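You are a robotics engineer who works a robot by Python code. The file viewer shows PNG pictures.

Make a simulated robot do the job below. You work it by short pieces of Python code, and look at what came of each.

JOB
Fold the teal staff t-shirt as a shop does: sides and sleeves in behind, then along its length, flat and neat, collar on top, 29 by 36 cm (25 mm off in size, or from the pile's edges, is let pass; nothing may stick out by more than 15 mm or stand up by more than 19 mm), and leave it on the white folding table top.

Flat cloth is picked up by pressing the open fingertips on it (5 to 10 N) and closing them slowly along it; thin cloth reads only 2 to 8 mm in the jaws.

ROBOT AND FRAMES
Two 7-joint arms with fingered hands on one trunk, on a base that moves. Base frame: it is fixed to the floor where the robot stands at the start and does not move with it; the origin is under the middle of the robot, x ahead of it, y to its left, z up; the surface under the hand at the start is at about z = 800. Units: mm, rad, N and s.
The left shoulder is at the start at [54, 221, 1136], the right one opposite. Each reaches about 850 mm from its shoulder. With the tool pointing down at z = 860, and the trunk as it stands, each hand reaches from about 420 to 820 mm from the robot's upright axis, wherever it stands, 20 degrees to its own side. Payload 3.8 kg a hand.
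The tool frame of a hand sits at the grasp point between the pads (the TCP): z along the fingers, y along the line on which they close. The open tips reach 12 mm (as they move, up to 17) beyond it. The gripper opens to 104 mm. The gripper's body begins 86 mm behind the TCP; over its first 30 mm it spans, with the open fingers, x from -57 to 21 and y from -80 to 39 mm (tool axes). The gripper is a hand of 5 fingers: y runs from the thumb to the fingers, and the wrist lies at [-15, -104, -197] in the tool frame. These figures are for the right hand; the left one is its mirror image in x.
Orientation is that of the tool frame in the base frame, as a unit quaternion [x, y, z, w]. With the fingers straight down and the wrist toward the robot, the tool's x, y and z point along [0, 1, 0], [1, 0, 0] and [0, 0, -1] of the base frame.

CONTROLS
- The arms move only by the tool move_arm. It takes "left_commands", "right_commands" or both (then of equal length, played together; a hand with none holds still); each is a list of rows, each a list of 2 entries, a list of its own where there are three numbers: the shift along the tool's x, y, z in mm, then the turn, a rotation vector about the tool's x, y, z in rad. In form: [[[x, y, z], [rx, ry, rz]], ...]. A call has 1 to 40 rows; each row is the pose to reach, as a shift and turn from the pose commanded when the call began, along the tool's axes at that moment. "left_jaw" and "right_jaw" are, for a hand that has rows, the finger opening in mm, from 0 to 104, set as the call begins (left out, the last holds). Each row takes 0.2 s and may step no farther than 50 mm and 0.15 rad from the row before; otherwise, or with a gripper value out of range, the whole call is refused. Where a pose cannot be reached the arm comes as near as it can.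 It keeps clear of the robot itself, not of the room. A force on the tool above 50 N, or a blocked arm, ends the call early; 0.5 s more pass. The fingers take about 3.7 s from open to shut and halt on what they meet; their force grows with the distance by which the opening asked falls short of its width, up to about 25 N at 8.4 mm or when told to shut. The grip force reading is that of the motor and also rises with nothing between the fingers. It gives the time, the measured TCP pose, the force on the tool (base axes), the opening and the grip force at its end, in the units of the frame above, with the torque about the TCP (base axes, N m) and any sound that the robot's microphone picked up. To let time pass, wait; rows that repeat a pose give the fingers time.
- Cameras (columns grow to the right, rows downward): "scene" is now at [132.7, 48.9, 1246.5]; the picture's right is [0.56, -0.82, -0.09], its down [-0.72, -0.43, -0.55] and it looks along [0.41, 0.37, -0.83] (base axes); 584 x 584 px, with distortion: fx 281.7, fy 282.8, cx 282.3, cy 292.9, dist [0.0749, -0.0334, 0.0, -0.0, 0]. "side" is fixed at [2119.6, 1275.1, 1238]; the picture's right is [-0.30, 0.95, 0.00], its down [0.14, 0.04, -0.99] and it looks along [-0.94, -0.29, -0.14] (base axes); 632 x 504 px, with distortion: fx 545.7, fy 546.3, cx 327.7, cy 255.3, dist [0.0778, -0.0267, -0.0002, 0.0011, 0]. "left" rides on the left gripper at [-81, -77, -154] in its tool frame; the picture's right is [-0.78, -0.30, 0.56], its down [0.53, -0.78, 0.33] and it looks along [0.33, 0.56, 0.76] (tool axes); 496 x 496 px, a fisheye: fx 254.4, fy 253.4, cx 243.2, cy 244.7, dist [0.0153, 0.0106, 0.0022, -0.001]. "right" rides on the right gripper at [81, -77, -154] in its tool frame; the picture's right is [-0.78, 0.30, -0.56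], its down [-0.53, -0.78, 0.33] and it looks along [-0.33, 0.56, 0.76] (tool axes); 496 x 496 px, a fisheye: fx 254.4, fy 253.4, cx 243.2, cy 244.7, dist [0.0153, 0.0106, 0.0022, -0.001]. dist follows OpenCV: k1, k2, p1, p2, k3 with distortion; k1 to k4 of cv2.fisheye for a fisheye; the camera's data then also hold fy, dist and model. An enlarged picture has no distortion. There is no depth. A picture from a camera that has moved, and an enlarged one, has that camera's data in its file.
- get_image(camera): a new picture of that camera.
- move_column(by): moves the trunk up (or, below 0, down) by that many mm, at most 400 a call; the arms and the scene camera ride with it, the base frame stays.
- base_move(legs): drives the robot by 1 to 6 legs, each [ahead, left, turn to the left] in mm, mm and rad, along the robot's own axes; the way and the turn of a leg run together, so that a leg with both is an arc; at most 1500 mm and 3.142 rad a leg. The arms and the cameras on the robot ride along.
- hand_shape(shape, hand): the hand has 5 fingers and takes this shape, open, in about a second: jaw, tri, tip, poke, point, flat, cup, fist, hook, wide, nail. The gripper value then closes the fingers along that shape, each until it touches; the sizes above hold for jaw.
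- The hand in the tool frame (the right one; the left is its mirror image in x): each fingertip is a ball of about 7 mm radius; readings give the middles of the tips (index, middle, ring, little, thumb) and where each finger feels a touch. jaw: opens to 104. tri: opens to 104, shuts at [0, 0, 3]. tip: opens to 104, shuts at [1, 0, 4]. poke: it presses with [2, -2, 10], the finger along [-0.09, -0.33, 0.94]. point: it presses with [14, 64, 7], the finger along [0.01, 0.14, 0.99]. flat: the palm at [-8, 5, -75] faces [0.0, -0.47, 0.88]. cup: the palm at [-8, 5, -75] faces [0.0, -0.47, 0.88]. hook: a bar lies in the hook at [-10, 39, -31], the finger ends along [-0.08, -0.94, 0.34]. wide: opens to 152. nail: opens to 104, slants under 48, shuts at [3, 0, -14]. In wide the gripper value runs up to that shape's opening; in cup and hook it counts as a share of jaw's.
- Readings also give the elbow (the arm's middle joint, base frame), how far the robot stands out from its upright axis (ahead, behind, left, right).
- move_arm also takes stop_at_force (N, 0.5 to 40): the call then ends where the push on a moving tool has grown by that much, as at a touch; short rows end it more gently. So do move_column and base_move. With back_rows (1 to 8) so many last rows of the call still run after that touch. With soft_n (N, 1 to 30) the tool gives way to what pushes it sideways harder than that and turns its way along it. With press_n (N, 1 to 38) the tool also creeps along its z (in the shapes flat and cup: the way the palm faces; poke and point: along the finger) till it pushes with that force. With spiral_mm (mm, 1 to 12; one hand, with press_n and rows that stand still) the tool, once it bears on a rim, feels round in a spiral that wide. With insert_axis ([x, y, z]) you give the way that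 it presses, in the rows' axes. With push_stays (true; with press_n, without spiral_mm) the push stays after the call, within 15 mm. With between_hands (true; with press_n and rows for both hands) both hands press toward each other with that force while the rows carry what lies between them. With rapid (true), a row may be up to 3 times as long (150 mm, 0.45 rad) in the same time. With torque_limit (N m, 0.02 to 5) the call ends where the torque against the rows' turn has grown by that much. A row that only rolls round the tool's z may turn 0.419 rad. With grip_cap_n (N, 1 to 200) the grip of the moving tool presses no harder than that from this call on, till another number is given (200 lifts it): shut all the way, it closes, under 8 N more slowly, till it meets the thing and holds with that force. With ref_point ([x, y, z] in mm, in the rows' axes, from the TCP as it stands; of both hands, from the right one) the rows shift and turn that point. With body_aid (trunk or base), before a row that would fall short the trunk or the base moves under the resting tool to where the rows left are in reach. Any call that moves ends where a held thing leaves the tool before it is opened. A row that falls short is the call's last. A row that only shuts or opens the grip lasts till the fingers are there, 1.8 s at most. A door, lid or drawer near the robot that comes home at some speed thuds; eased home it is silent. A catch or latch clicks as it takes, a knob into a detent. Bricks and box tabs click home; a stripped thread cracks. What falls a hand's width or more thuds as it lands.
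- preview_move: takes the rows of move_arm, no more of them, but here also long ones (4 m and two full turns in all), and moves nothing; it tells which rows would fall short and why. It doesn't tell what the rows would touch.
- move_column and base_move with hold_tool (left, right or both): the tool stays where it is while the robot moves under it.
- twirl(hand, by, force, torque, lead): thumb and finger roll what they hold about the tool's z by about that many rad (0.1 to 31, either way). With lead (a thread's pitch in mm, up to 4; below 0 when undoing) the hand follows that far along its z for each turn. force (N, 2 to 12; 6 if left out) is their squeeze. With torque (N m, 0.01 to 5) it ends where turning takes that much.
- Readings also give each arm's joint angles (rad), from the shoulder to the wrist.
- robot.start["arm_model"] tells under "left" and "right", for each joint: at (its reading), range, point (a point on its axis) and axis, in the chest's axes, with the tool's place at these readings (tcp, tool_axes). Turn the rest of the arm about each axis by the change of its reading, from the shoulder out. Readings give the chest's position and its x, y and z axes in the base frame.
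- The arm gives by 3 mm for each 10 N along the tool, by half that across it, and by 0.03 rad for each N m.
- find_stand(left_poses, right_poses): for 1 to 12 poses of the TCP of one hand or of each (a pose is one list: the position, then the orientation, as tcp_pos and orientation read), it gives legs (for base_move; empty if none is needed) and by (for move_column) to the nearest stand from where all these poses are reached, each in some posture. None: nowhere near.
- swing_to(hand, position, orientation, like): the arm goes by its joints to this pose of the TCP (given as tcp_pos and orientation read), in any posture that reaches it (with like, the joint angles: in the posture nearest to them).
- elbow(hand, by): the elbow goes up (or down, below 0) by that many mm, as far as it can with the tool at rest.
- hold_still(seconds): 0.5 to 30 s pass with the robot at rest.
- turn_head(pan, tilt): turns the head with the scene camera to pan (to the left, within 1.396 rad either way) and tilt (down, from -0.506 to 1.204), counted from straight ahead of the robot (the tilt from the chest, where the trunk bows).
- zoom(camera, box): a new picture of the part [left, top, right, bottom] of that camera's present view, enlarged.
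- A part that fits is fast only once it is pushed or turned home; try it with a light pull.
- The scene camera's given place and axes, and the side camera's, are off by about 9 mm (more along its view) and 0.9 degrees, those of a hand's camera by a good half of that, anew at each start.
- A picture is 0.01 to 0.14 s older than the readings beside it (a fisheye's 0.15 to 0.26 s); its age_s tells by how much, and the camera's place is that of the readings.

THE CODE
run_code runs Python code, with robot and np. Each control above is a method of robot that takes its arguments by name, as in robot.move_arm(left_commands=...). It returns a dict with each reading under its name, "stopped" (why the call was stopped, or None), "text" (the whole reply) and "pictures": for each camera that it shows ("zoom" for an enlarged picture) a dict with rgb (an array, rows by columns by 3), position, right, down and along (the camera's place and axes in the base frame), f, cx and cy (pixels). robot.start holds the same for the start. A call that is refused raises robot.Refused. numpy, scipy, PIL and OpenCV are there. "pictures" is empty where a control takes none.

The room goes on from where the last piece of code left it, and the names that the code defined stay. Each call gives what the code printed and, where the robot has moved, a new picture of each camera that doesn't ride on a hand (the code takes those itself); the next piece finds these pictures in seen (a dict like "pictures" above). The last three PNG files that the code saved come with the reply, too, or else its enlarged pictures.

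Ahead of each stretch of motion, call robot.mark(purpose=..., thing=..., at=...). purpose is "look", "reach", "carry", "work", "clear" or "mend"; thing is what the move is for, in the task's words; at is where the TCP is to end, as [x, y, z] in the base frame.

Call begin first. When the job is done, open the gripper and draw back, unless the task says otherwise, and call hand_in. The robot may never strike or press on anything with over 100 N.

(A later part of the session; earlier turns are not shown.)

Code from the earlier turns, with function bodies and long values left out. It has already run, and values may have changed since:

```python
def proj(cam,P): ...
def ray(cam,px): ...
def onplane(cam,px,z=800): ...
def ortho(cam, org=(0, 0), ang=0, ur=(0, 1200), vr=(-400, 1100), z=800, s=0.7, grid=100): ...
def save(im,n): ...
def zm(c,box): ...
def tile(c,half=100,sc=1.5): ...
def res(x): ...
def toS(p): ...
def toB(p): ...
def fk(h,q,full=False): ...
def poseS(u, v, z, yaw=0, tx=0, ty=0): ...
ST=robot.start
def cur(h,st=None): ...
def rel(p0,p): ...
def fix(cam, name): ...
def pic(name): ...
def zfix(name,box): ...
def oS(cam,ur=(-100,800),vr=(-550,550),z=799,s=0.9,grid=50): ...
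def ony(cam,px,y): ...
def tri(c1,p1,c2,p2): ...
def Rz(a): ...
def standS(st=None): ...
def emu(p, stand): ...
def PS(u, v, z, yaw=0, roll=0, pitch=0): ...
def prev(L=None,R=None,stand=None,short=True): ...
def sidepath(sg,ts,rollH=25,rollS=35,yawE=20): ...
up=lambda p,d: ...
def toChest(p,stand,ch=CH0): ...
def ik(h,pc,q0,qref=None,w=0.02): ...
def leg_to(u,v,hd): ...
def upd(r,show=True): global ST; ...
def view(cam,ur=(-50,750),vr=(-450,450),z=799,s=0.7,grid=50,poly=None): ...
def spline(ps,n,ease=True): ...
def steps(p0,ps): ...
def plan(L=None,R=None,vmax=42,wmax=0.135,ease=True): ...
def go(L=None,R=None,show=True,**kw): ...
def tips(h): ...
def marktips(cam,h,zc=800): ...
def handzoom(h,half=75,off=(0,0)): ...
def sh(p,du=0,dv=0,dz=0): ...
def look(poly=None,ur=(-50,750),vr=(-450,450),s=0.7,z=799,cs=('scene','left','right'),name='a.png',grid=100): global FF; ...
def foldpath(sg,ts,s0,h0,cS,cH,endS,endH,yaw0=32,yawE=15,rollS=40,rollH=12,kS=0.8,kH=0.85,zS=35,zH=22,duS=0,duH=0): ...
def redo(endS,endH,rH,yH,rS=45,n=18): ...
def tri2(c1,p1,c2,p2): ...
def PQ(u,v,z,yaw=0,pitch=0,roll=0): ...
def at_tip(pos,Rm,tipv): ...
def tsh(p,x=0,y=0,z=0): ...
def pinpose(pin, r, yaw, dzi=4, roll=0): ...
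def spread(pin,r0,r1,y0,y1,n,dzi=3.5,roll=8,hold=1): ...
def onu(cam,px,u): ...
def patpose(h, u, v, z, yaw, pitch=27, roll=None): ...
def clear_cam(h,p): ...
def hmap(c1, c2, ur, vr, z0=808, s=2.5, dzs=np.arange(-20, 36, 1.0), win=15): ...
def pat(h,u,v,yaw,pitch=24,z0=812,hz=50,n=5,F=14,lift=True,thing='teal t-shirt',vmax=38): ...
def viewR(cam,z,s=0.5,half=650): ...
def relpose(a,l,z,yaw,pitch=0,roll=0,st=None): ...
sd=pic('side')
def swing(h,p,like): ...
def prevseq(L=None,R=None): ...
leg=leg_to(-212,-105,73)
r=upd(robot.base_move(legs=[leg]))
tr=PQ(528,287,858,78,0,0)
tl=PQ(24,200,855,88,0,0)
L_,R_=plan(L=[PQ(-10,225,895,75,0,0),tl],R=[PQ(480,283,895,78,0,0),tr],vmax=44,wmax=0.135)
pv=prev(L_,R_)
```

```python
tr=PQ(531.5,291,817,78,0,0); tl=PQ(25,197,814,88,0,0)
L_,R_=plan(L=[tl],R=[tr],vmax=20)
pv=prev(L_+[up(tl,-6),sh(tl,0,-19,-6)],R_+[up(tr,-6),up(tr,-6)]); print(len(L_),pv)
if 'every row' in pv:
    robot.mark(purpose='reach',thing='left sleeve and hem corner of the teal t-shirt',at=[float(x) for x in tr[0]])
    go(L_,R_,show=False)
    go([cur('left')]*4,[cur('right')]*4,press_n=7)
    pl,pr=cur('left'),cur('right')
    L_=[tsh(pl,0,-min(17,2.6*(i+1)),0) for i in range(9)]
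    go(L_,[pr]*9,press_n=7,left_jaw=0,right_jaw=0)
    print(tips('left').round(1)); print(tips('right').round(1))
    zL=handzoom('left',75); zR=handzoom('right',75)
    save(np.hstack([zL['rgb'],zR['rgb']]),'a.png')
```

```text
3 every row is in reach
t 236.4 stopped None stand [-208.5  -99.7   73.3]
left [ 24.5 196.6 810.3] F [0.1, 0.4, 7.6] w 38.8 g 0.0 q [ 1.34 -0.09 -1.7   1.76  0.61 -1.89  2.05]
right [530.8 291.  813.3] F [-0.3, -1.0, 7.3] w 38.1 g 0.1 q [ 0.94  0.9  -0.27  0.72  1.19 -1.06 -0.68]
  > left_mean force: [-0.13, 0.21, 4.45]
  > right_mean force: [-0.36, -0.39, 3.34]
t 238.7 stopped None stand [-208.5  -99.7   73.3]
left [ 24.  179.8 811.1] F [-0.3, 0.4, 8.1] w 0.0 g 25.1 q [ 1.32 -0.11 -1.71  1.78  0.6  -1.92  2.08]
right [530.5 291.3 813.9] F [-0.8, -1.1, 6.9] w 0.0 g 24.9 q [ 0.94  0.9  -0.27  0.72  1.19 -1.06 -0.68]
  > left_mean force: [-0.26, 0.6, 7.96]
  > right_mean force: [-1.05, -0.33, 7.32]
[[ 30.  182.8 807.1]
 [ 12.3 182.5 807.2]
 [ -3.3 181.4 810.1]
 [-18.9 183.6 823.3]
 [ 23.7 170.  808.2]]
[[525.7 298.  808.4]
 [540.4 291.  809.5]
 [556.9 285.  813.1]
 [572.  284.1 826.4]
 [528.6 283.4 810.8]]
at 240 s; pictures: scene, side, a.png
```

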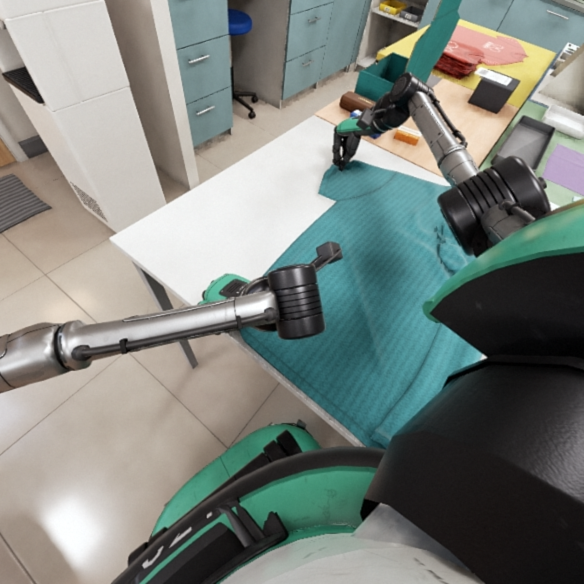

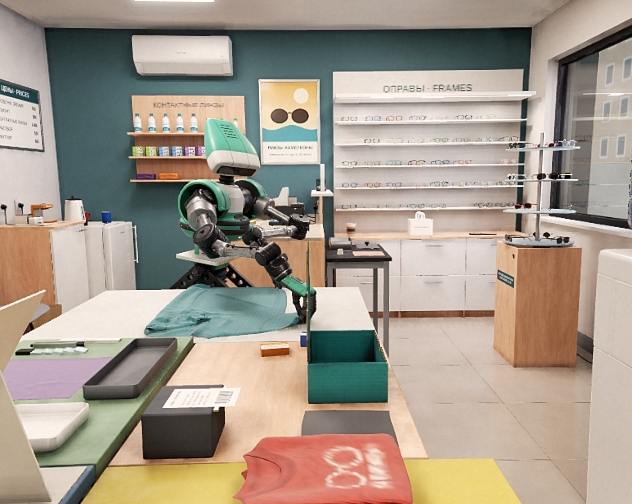

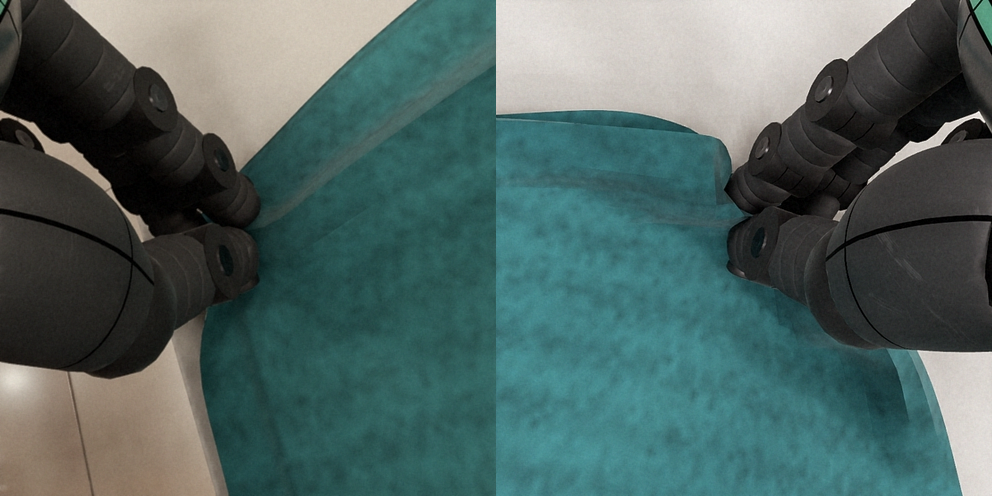

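```python
tr=PQ(514,306,832,80,3,0); tl=PQ(22,177,826,88,0,0)
L_,R_=plan(L=[up(cur('left'),8),tl],R=[up(cur('right'),9),tr],vmax=10)
pv=prev(L_,R_); print(len(L_),pv)
robot.mark(purpose='work',thing='left side and sleeve of the teal t-shirt',at=[float(x) for x in tr[0]])
go(L_+[L_[-1]],R_+[R_[-1]])
look(ur=(-50,750),vr=(-280,420),s=0.8,z=799,grid=50)
q=proj(sd,toB([520,60,810])); zc=zfix('side',[int(q[0]-105),int(q[1]-95),int(q[0]+105),int(q[1]+70)])
save(zc['rgb'],'b.png'); save(np.hstack([handzoom('left',90)['rgb'],handzoom('right',90)['rgb']]),'c.png')
```

```text
5 every row is in reach
t 241.9 stopped None stand [-208.5  -99.7   73.3]
left [ 22.8 177.4 821.7] F [-0.1, 0.1, 0.4] w 0.0 g 24.9 q [ 1.28 -0.11 -1.66  1.8   0.56 -1.98  2.03]
right [514.4 305.5 827.1] F [-0.7, -0.3, -1.3] w 0.0 g 25.0 q [ 0.88  0.92 -0.24  0.83  1.23 -1.07 -0.65]
at 245 s; pictures: scene, side, a.png, b.png, c.png
```

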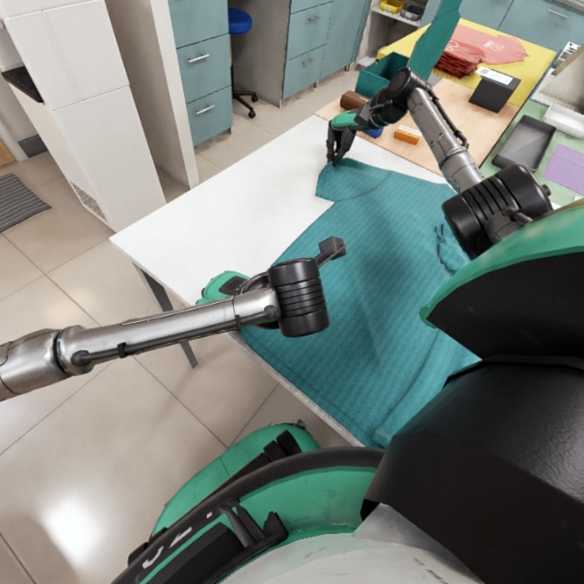

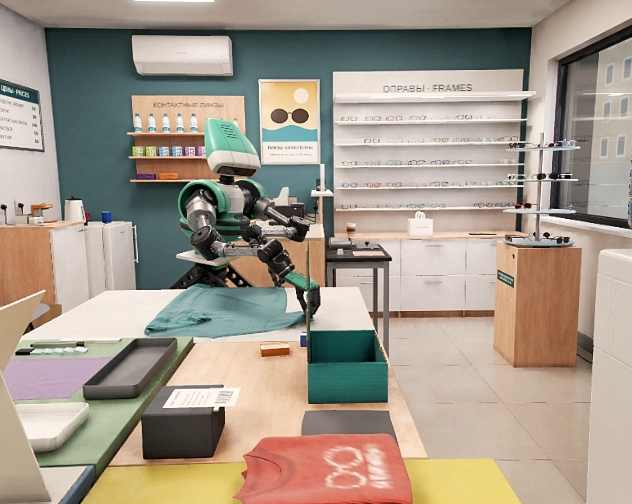

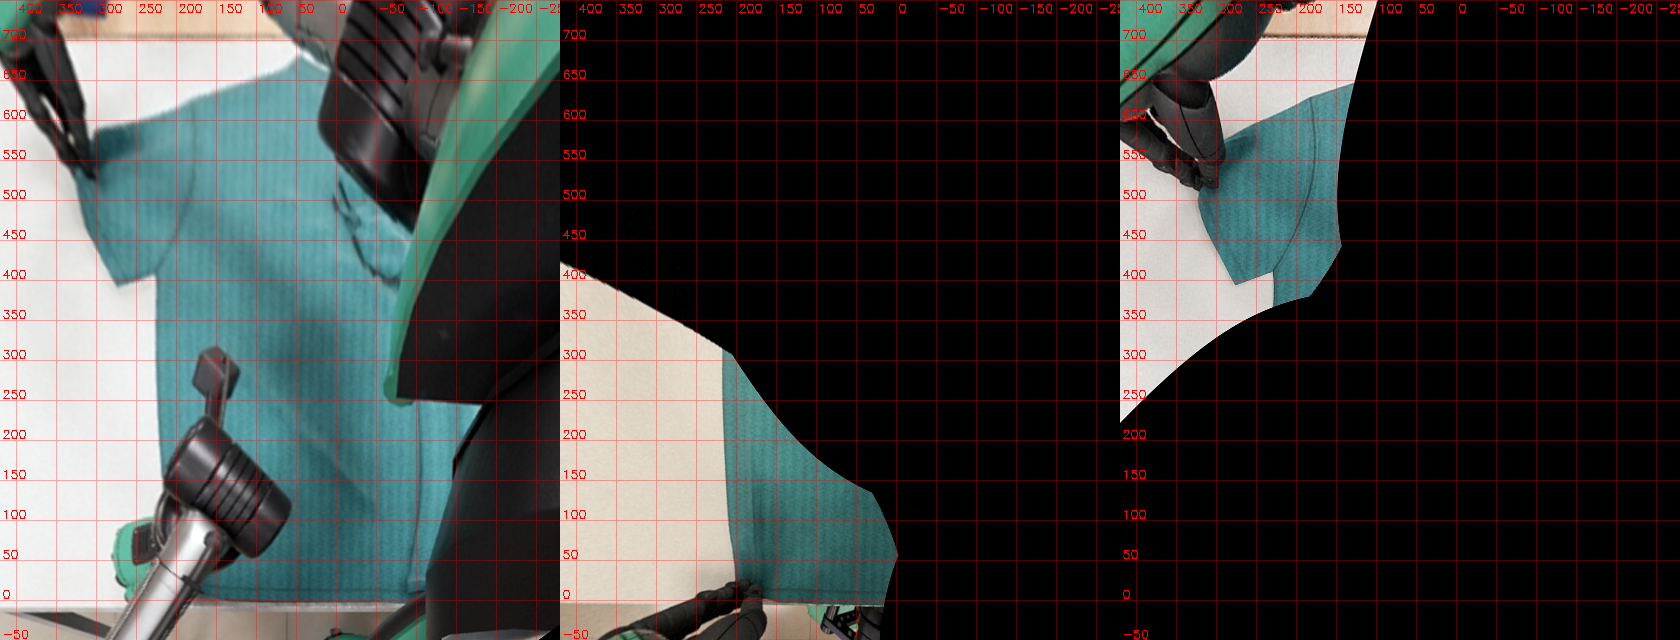

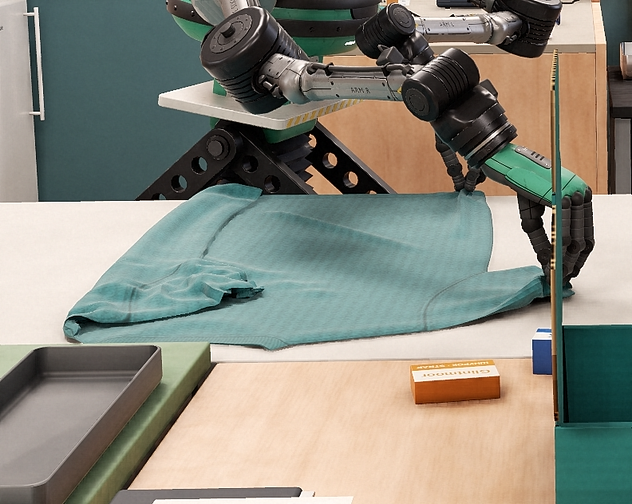

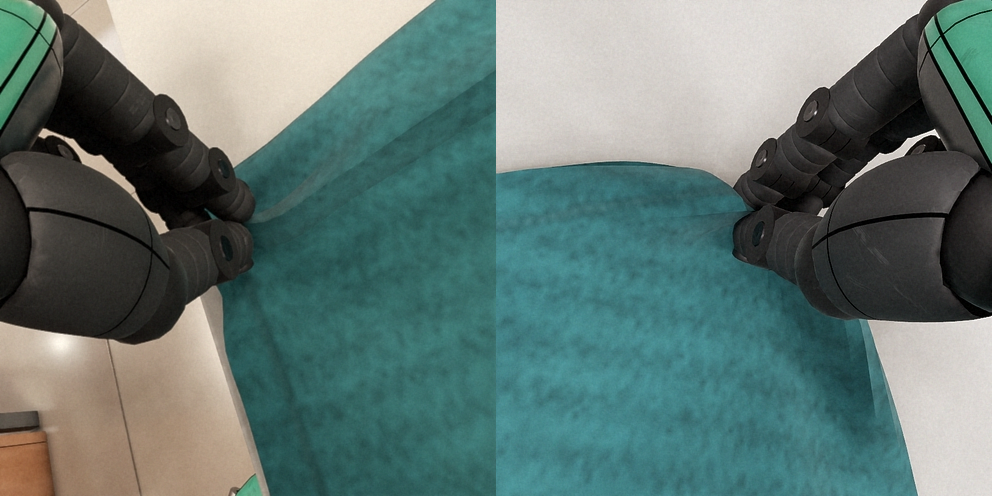

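```python
Rk=[PQ(514,277,895,81,3,0),PQ(513,243,938,83,4,0),PQ(512,200,968,86,5,0)]
Lk=[PQ(21,163,840,88,3,0),PQ(20,145,856,88,6,0),PQ(20,124,863,88,10,0)]
L_,R_=plan(L=Lk,R=Rk,vmax=30,wmax=0.1)
pv=prev(L_,R_); print(len(L_),pv)
if 'every row' in pv:
    robot.mark(purpose='work',thing='left side and sleeve of the teal t-shirt',at=[float(x) for x in toB([514,-60,830])])
    go(L_+[L_[-1]],R_+[R_[-1]])
    look(ur=(-50,750),vr=(-280,420),s=0.8,z=799,grid=50)
    q=proj(sd,toB([450,100,860])); zc=zfix('side',[int(q[0]-95),int(q[1]-75),int(q[0]+95),int(q[1]+75)])
    save(zc['rgb'],'b.png'); save(np.hstack([FF['left']['rgb'],FF['right']['rgb']]),'c.png')
```

```text
8 left hand would fall short: row 8 (row 8: the arm would meet the other arm; short by 8.0 mm and 0.017 rad; the last pose is in reach with the trunk moved by 50.0 mm; with body_aid the robot looks for a place from which the rows are in reach)
at 245 s; pictures: scene, side
```

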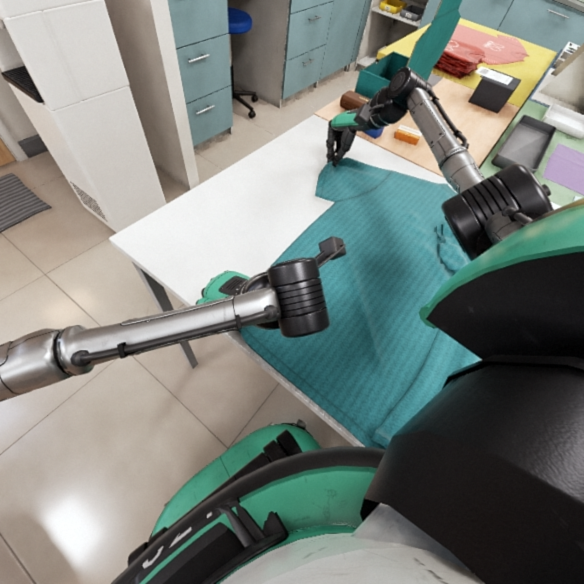

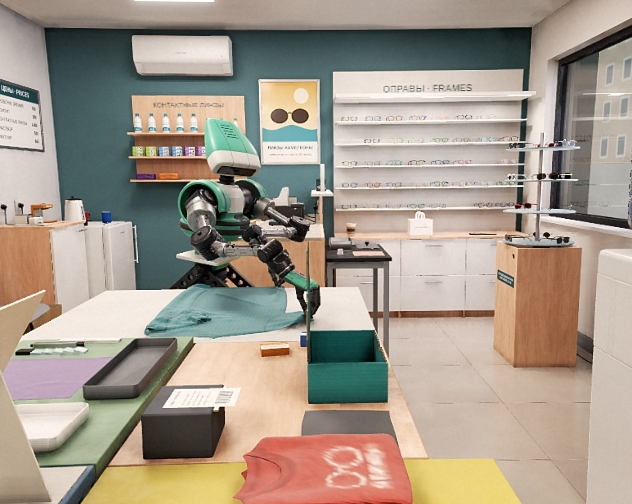

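```python
A=tuple(standS())
for vB,pe in ((-250,15),(-250,0),(-280,15)):
    B=(A[0]-6,vB,A[2]); dv=vB-A[1]
    Rk=[PQ(514,277,895,81,3,0),PQ(513,243,938,83,4,0),PQ(513,200,968,86,5,0)]
    Lk=[PQ(21,166,838,88,0,0),PQ(20,152,850,88,0,0),PQ(20,138,859,88,0,0)]
    sR=[(p,A) for p in Rk]+[(PQ(507,200+dv,968,86,5,0),B),(PQ(512,-19,930,92,12,0),B),(PQ(514,-50,878,97,18,0),B),(PQ(515,-62,830,100,22,0),B)]
    sL=[(p,A) for p in Lk]+[(Lk[-1],B),(PQ(19,100,858,88,pe*0.4,0),B),(PQ(18,76,843,88,pe*0.8,0),B),(PQ(17,62,826,88,pe,0),B)]
    print(vB,pe,prevseq(sL,sR))
print(ST['right_elbow'],toS(ST['right_elbow']),toS(ST['left_elbow']))
```

```text
-250 15 every row is in reach
-250 0 every row is in reach
-280 15 every row is in reach
[472.9, 328.0, 1016.9] [ 274.67  -38.53 1016.9 ] [-275.68  246.46 1008.9 ]
at 245 s; pictures: scene, side
```

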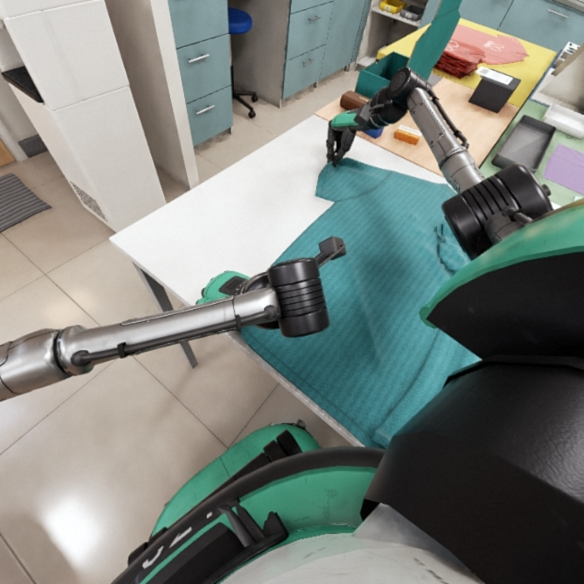

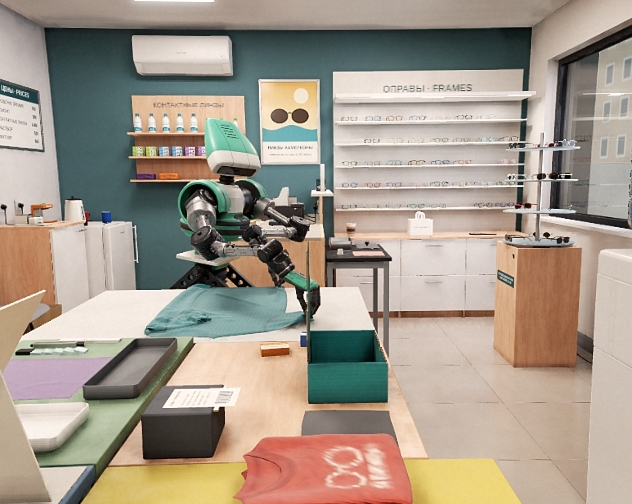

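```python
L_,R_=plan(L=Lk,R=Rk,vmax=30,wmax=0.1)
pv=prev(L_,R_); print(len(L_),pv)
if 'every row' in pv:
    robot.mark(purpose='work',thing='left side and sleeve of the teal t-shirt',at=[float(x) for x in toB([514,-60,830])])
    go(L_+[L_[-1]],R_+[R_[-1]])
    look(ur=(-50,750),vr=(-280,420),s=0.8,z=799,grid=50)
    q=proj(sd,toB([450,100,860])); zc=zfix('side',[int(q[0]-95),int(q[1]-75),int(q[0]+95),int(q[1]+75)])
    save(zc['rgb'],'b.png'); save(np.hstack([FF['left']['rgb'],FF['right']['rgb']]),'c.png')
```

```text
8 every row is in reach
t 246.7 stopped None stand [-208.5  -99.7   73.3]
left [ 19.3 137.5 858.3] F [0.3, 0.2, 0.2] w 0.0 g 25.0 q [ 1.47 -0.2  -1.69  1.87  0.81 -2.01  2.22]
right [512.3 199.3 967.7] F [-0.4, 0.3, -0.6] w 0.0 g 25.1 q [ 0.34  1.27  0.26  1.26  1.54 -1.27 -0.61]
at 248 s; pictures: scene, side, a.png, b.png, c.png
```

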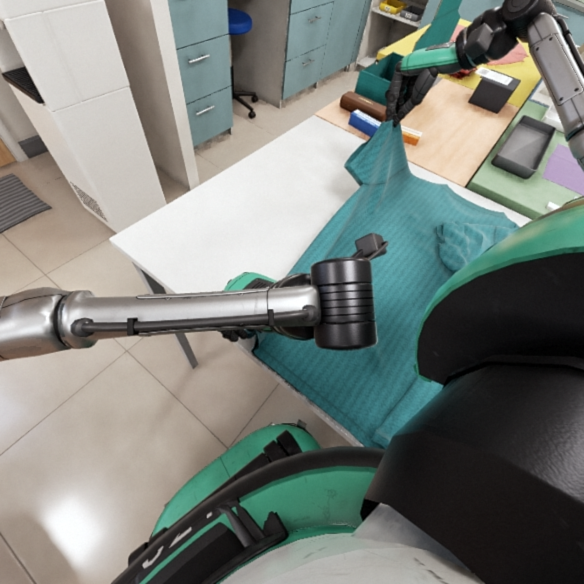

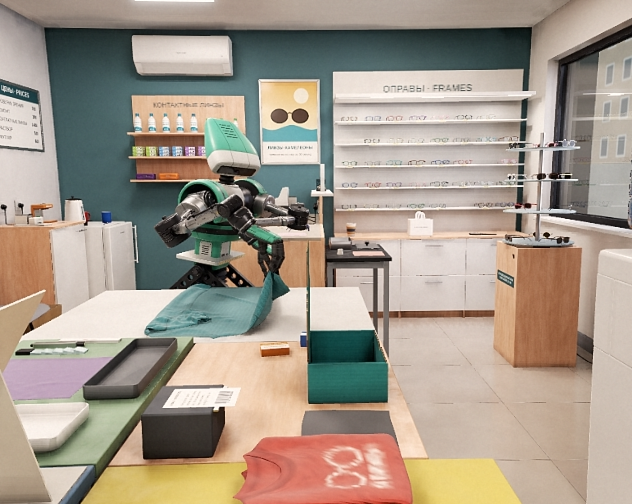

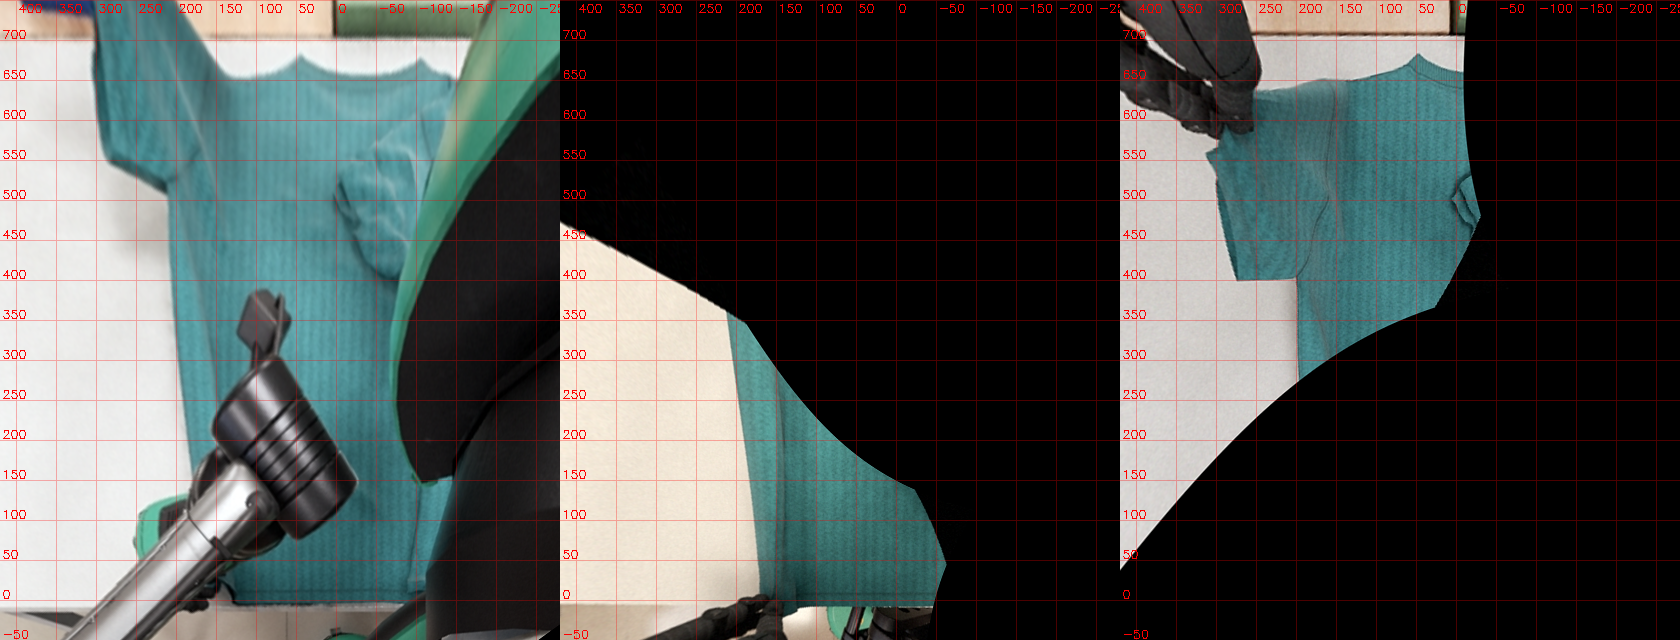

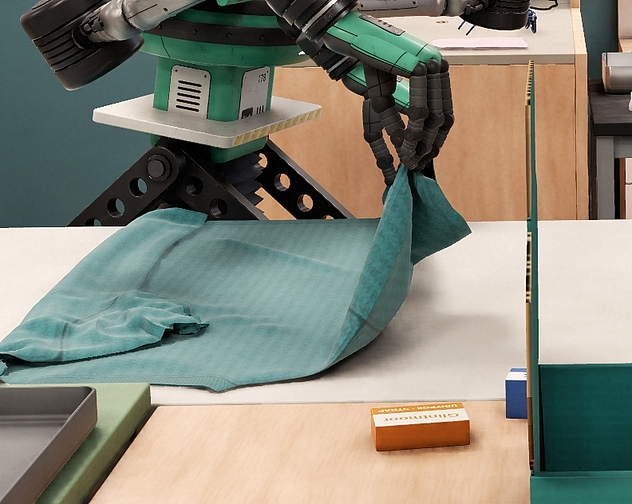

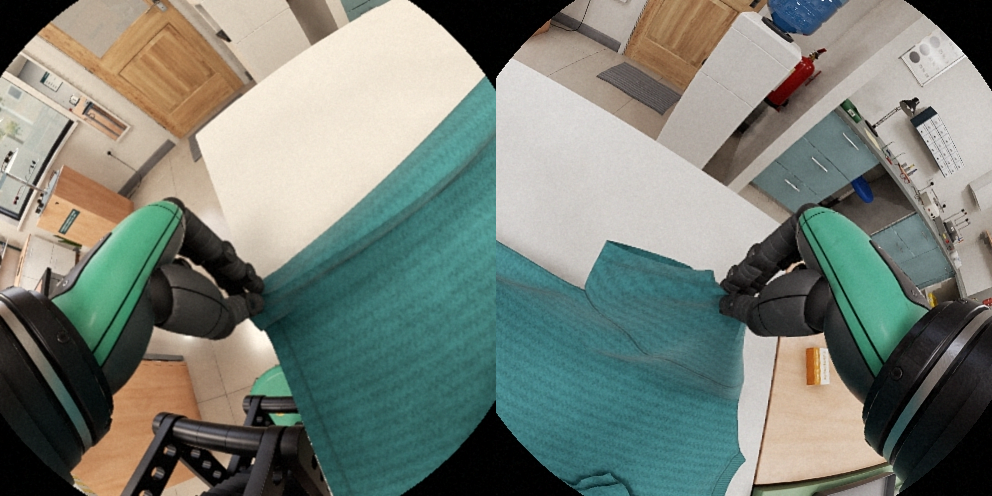

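```python
leg=leg_to(-211,-250,73.3); print(leg)
r=upd(robot.base_move(legs=[leg],hold_tool='left'))
look(ur=(-50,750),vr=(-280,420),s=0.8,z=799,grid=50)
q=proj(sd,toB([450,50,860])); zc=zfix('side',[int(q[0]-95),int(q[1]-75),int(q[0]+95),int(q[1]+75)])
save(zc['rgb'],'b.png'); save(np.hstack([FF['left']['rgb'],FF['right']['rgb']]),'c.png')
```

```text
[-144.71393975276743, -40.695057332823716, -0.0008711070624560779]
t 252.2 stopped None stand [-216.4 -248.    73.4]
left [ 19.7 137.  858.5] F [0.1, -0.1, 0.3] w 0.0 g 25.3 q [ 1.56  0.05 -1.66  1.72  0.79 -1.73  1.92]
right [510.3  47.2 967.7] F [-0.9, -0.2, -0.8] w 0.0 g 25.1 q [ 0.35  1.27  0.26  1.26  1.54 -1.28 -0.61]
at 253 s; pictures: scene, side, a.png, b.png, c.png
```

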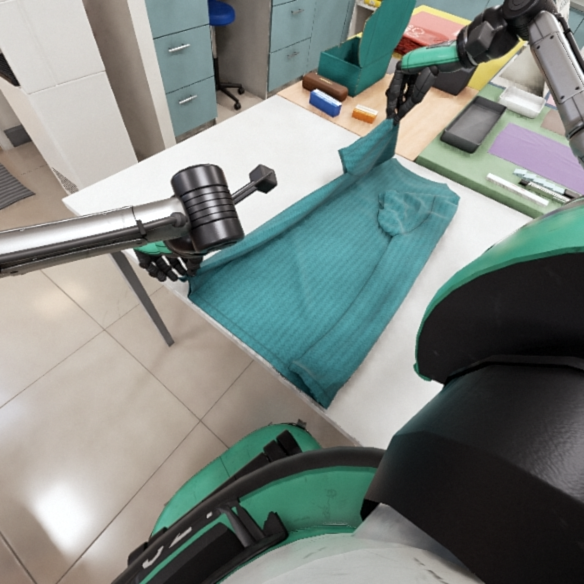

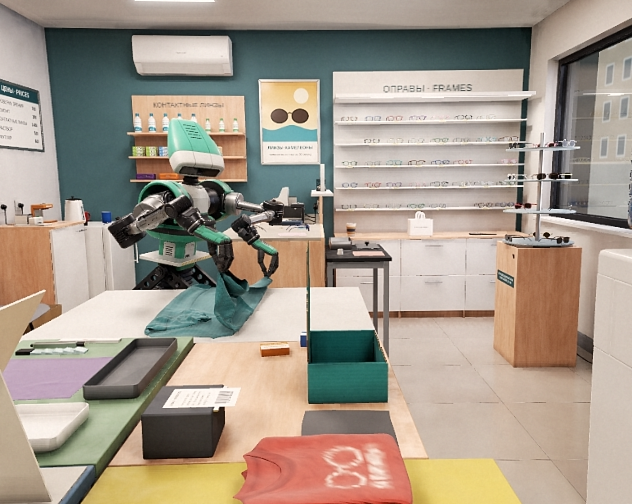

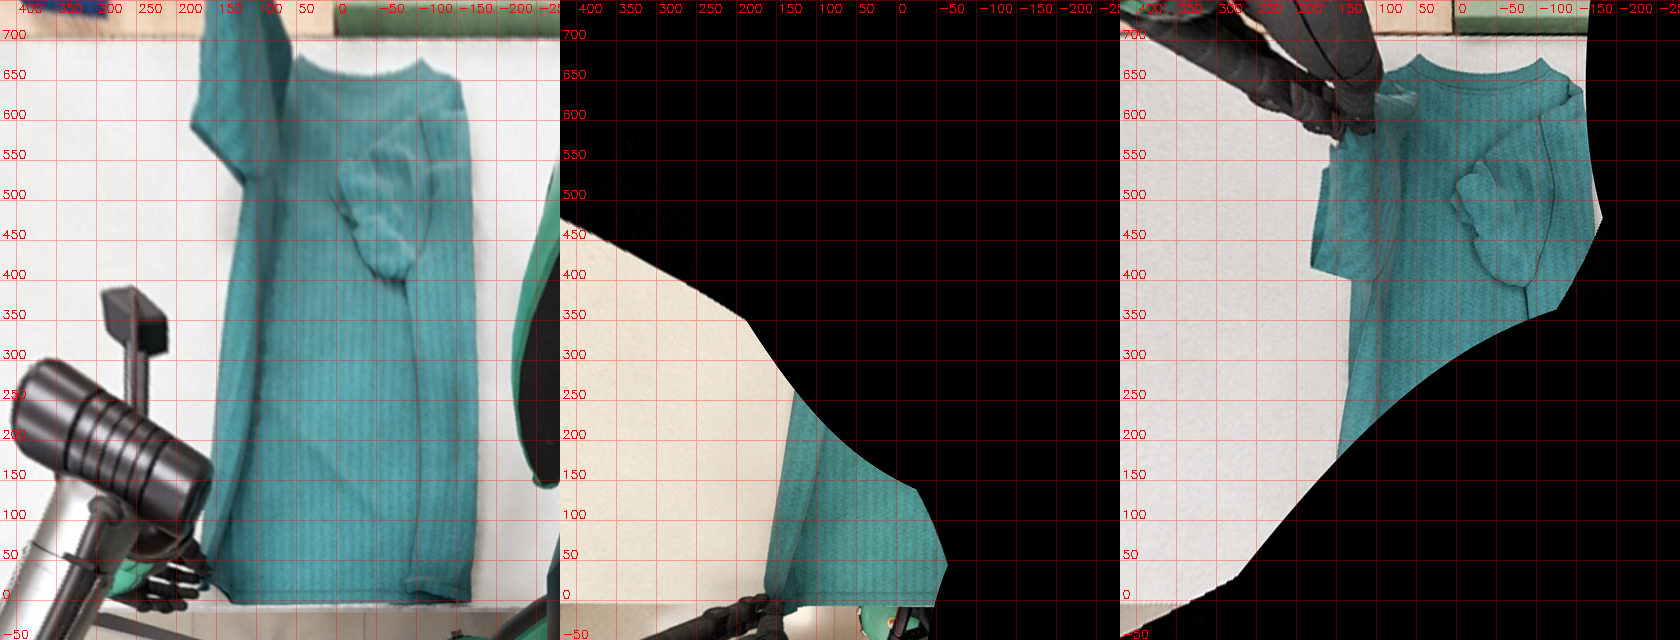

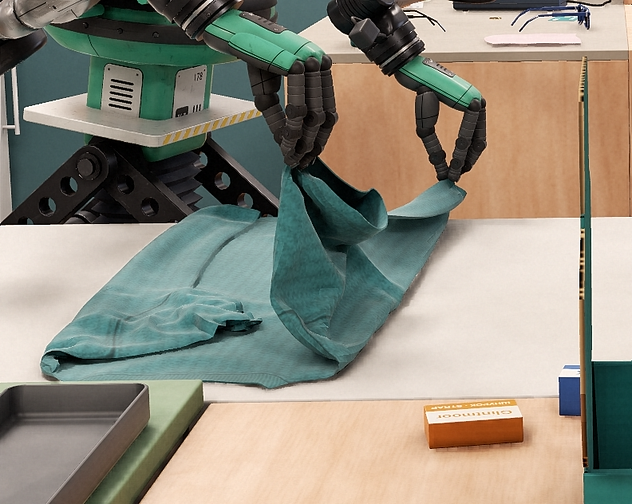

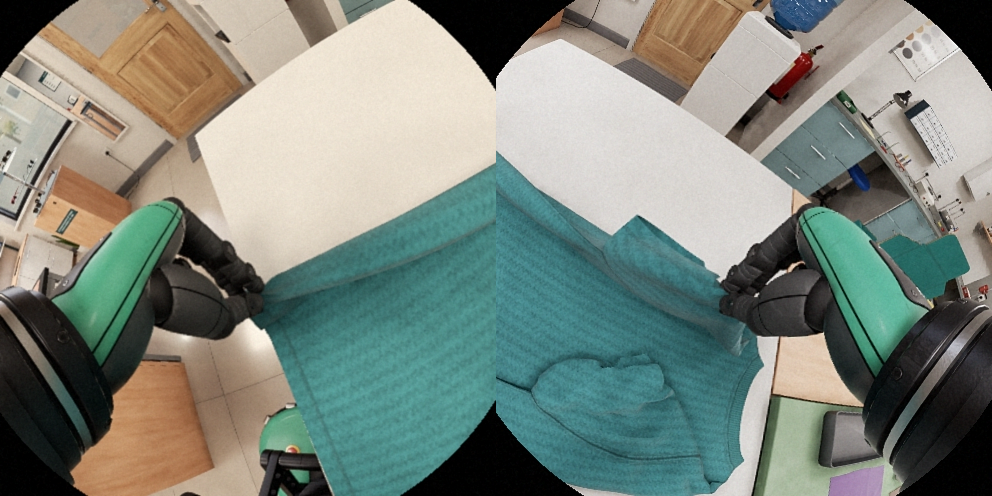

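```python
Rk=[PQ(511,24,918,92,12,0),PQ(513,-16,876,98,21,0),PQ(514,-42,848,102,27,0),PQ(515,-53,835,103,29,0)]
Lk=[PQ(19,114,862,88,5,0),PQ(18,92,855,88,11,0),PQ(17,75,841,88,17,0),PQ(17,66,829,88,20,0)]
L_,R_=plan(L=Lk,R=Rk,vmax=26,wmax=0.1)
pv=prev(L_,R_); print(len(L_),pv)
if 'every row' in pv:
    go(L_+[L_[-1]],R_+[R_[-1]])
    look(ur=(-50,750),vr=(-250,250),s=0.9,z=805,grid=50)
    q=proj(sd,toB([450,0,820])); zc=zfix('side',[int(q[0]-70),int(q[1]-60),int(q[0]+70),int(q[1]+52)])
    save(zc['rgb'],'b.png'); save(np.hstack([FF['left']['rgb'],FF['right']['rgb']]),'c.png')
```

```text
9 every row is in reach
t 255.6 stopped None stand [-216.4 -247.9   73.4]
left [ 16.9  65.9 829. ] F [0.4, -0.1, 0.3] w 0.0 g 24.6 q [ 1.5  -0.19 -1.9   1.78  0.53 -2.01  2.22]
right [515.1 -52.8 834.6] F [-0.6, -0.4, 0.0] w 0.0 g 25.4 q [ 0.14  0.93  0.74  0.87  1.8  -1.5  -1.52]
at 256 s; pictures: scene, side, a.png, b.png, c.png
```

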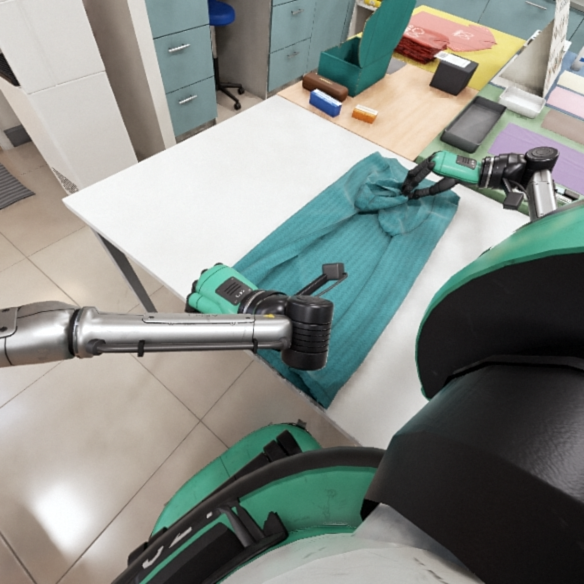

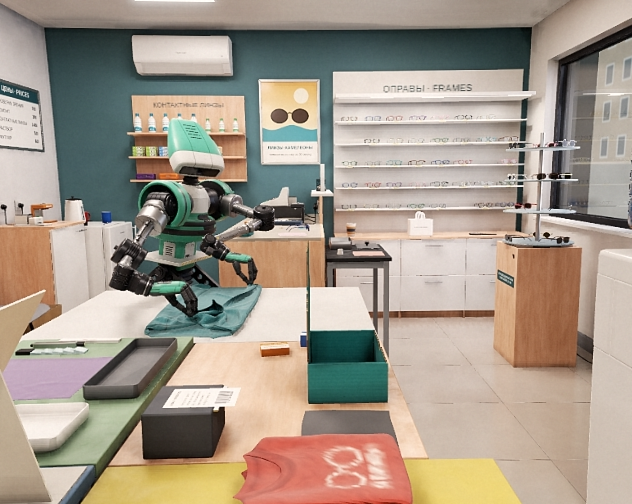

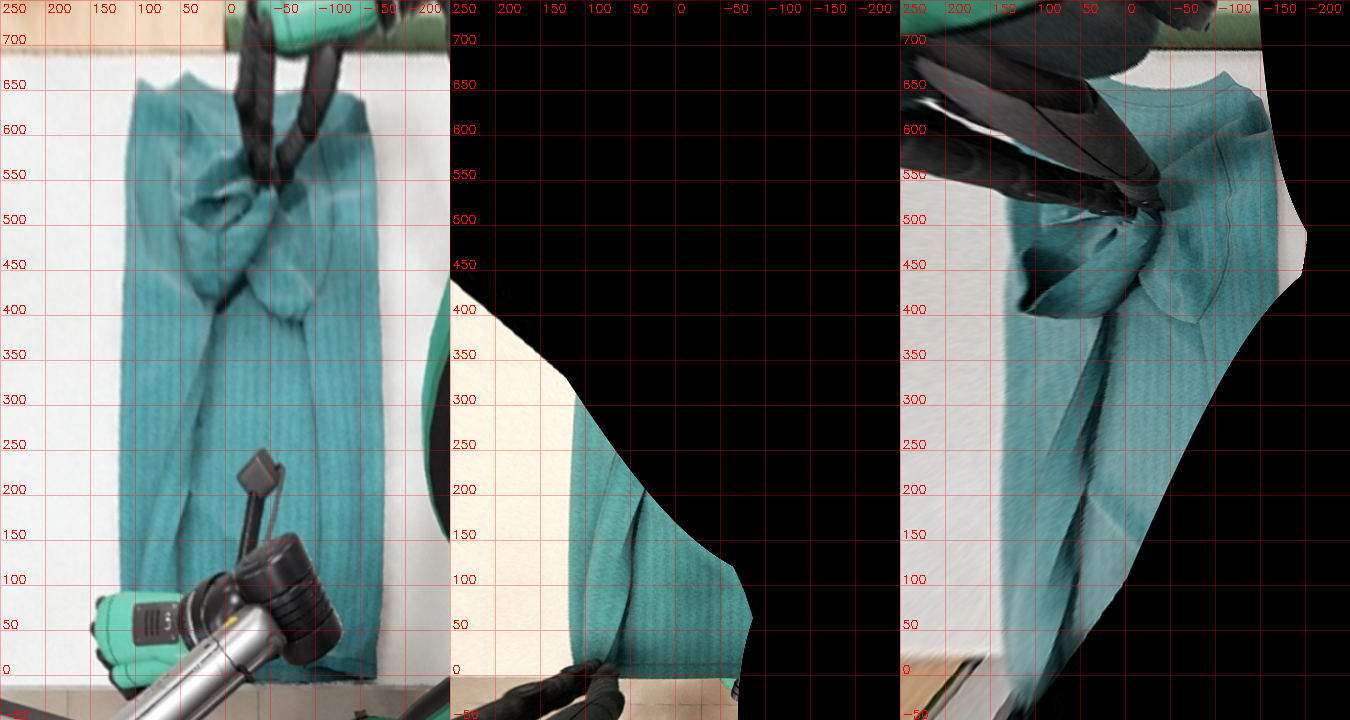

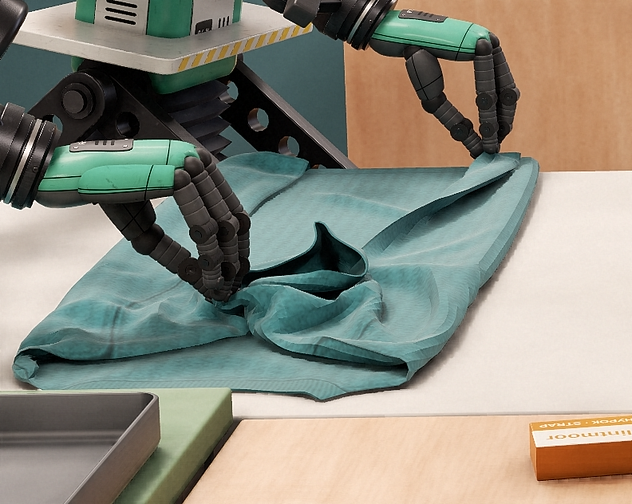

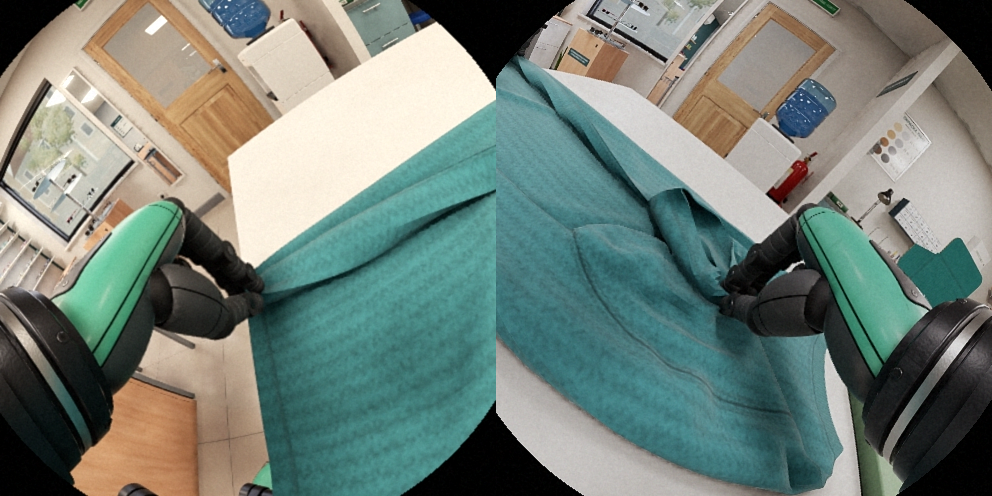

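```python
Sc=pic('scene'); Rr=pic('right')
q=proj(Sc,toB([500,10,820])); zb=zfix('scene',[int(q[0]-48),int(q[1]-48),int(q[0]+48),int(q[1]+48)])
q=proj(Rr,toB([490,0,825])); za=zfix('right',[int(q[0]-90),int(q[1]-90),int(q[0]+90),int(q[1]+90)])
q=proj(sd,toB([520,10,822])); zc=zfix('side',[int(q[0]-42),int(q[1]-36),int(q[0]+42),int(q[1]+31)])
save(za['rgb'],'a.png'); save(zb['rgb'],'b.png'); save(zc['rgb'],'c.png')
```

```text
at 256 s; pictures: a.png, b.png, c.png
```

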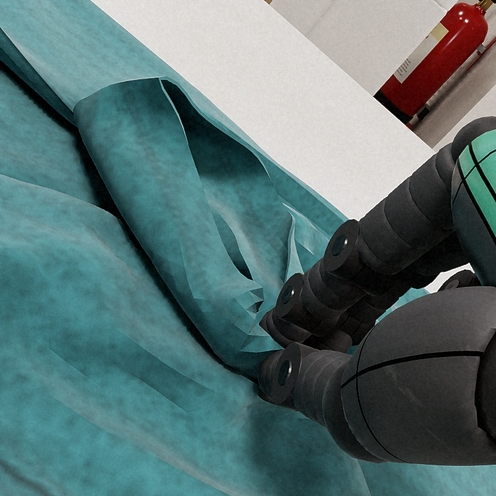

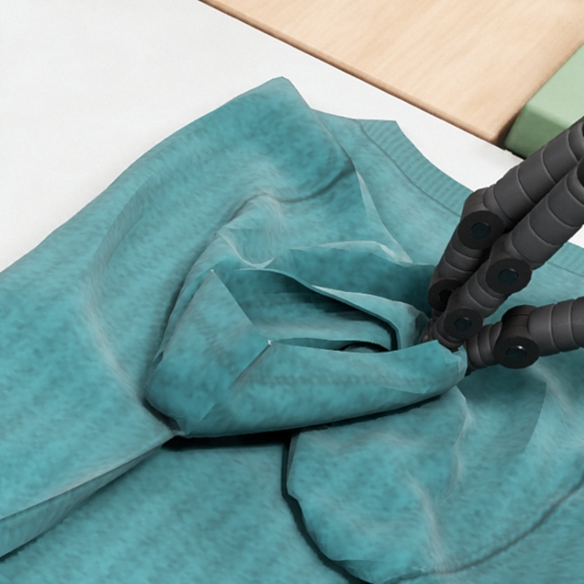

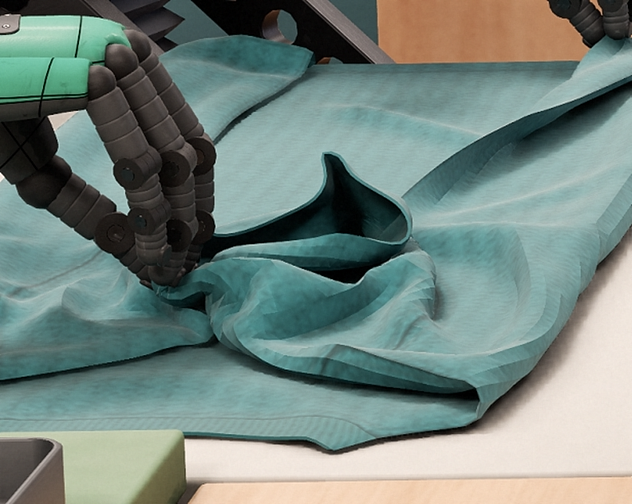

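```python
Rk=[PQ(516,-66,833,103,18,0)]; Lk=[PQ(15,59,821,88,10,0)]
L_,R_=plan(L=Lk,R=Rk,vmax=10,wmax=0.1)
pv=prev(L_,R_); print(len(L_),pv)
go(L_,R_,show=False)
pr1=PQ(520,-81,833,103,4,0); pl1=PQ(15,44,820,88,2,0)
pr2=PQ(526,-112,831,103,0,0); pl2=PQ(16,14,818,88,0,0)
pr3=PQ(522,-118,885,100,0,0); pl3=PQ(20,12,872,85,0,0)
R_=spline([cur('right'),pr1],5,False)+spline([pr1,pr2],3,False)+spline([pr2,pr3],3)
L_=spline([cur('left'),pl1],5,False)+spline([pl1,pl2],3,False)+spline([pl2,pl3],3)
pv=prev(L_,R_); print(pv)
if 'every row' in pv:
    robot.mark(purpose='clear',thing='left side and sleeve of the teal t-shirt',at=[float(x) for x in pr3[0]])
    go(L_+[L_[-1]],R_+[R_[-1]],left_jaw=30,right_jaw=30)
    look(ur=(-50,750),vr=(-250,250),s=0.9,z=805,grid=50)
    q=proj(sd,toB([450,0,820])); zc=zfix('side',[int(q[0]-62),int(q[1]-54),int(q[0]+62),int(q[1]+45)])
    save(zc['rgb'],'b.png'); save(np.hstack([FF['left']['rgb'],FF['right']['rgb']]),'c.png')
```

```text
2 every row is in reach
every row is in reach
t 260.0 stopped None stand [-216.3 -247.9   73.4]
left [ 20.3  11.8 871.1] F [-0.1, 0.1, 0.3] w 30.1 g 0.0 q [ 1.44 -0.14 -1.63  1.88  0.74 -2.01  2.08]
right [ 522.9 -118.4  885.4] F [-0.7, -0.3, -1.0] w 29.7 g 0.0 q [-0.17  1.09  0.88  1.19  1.54 -1.57 -1.15]
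at 260 s; pictures: scene, side, a.png, b.png, c.png
```

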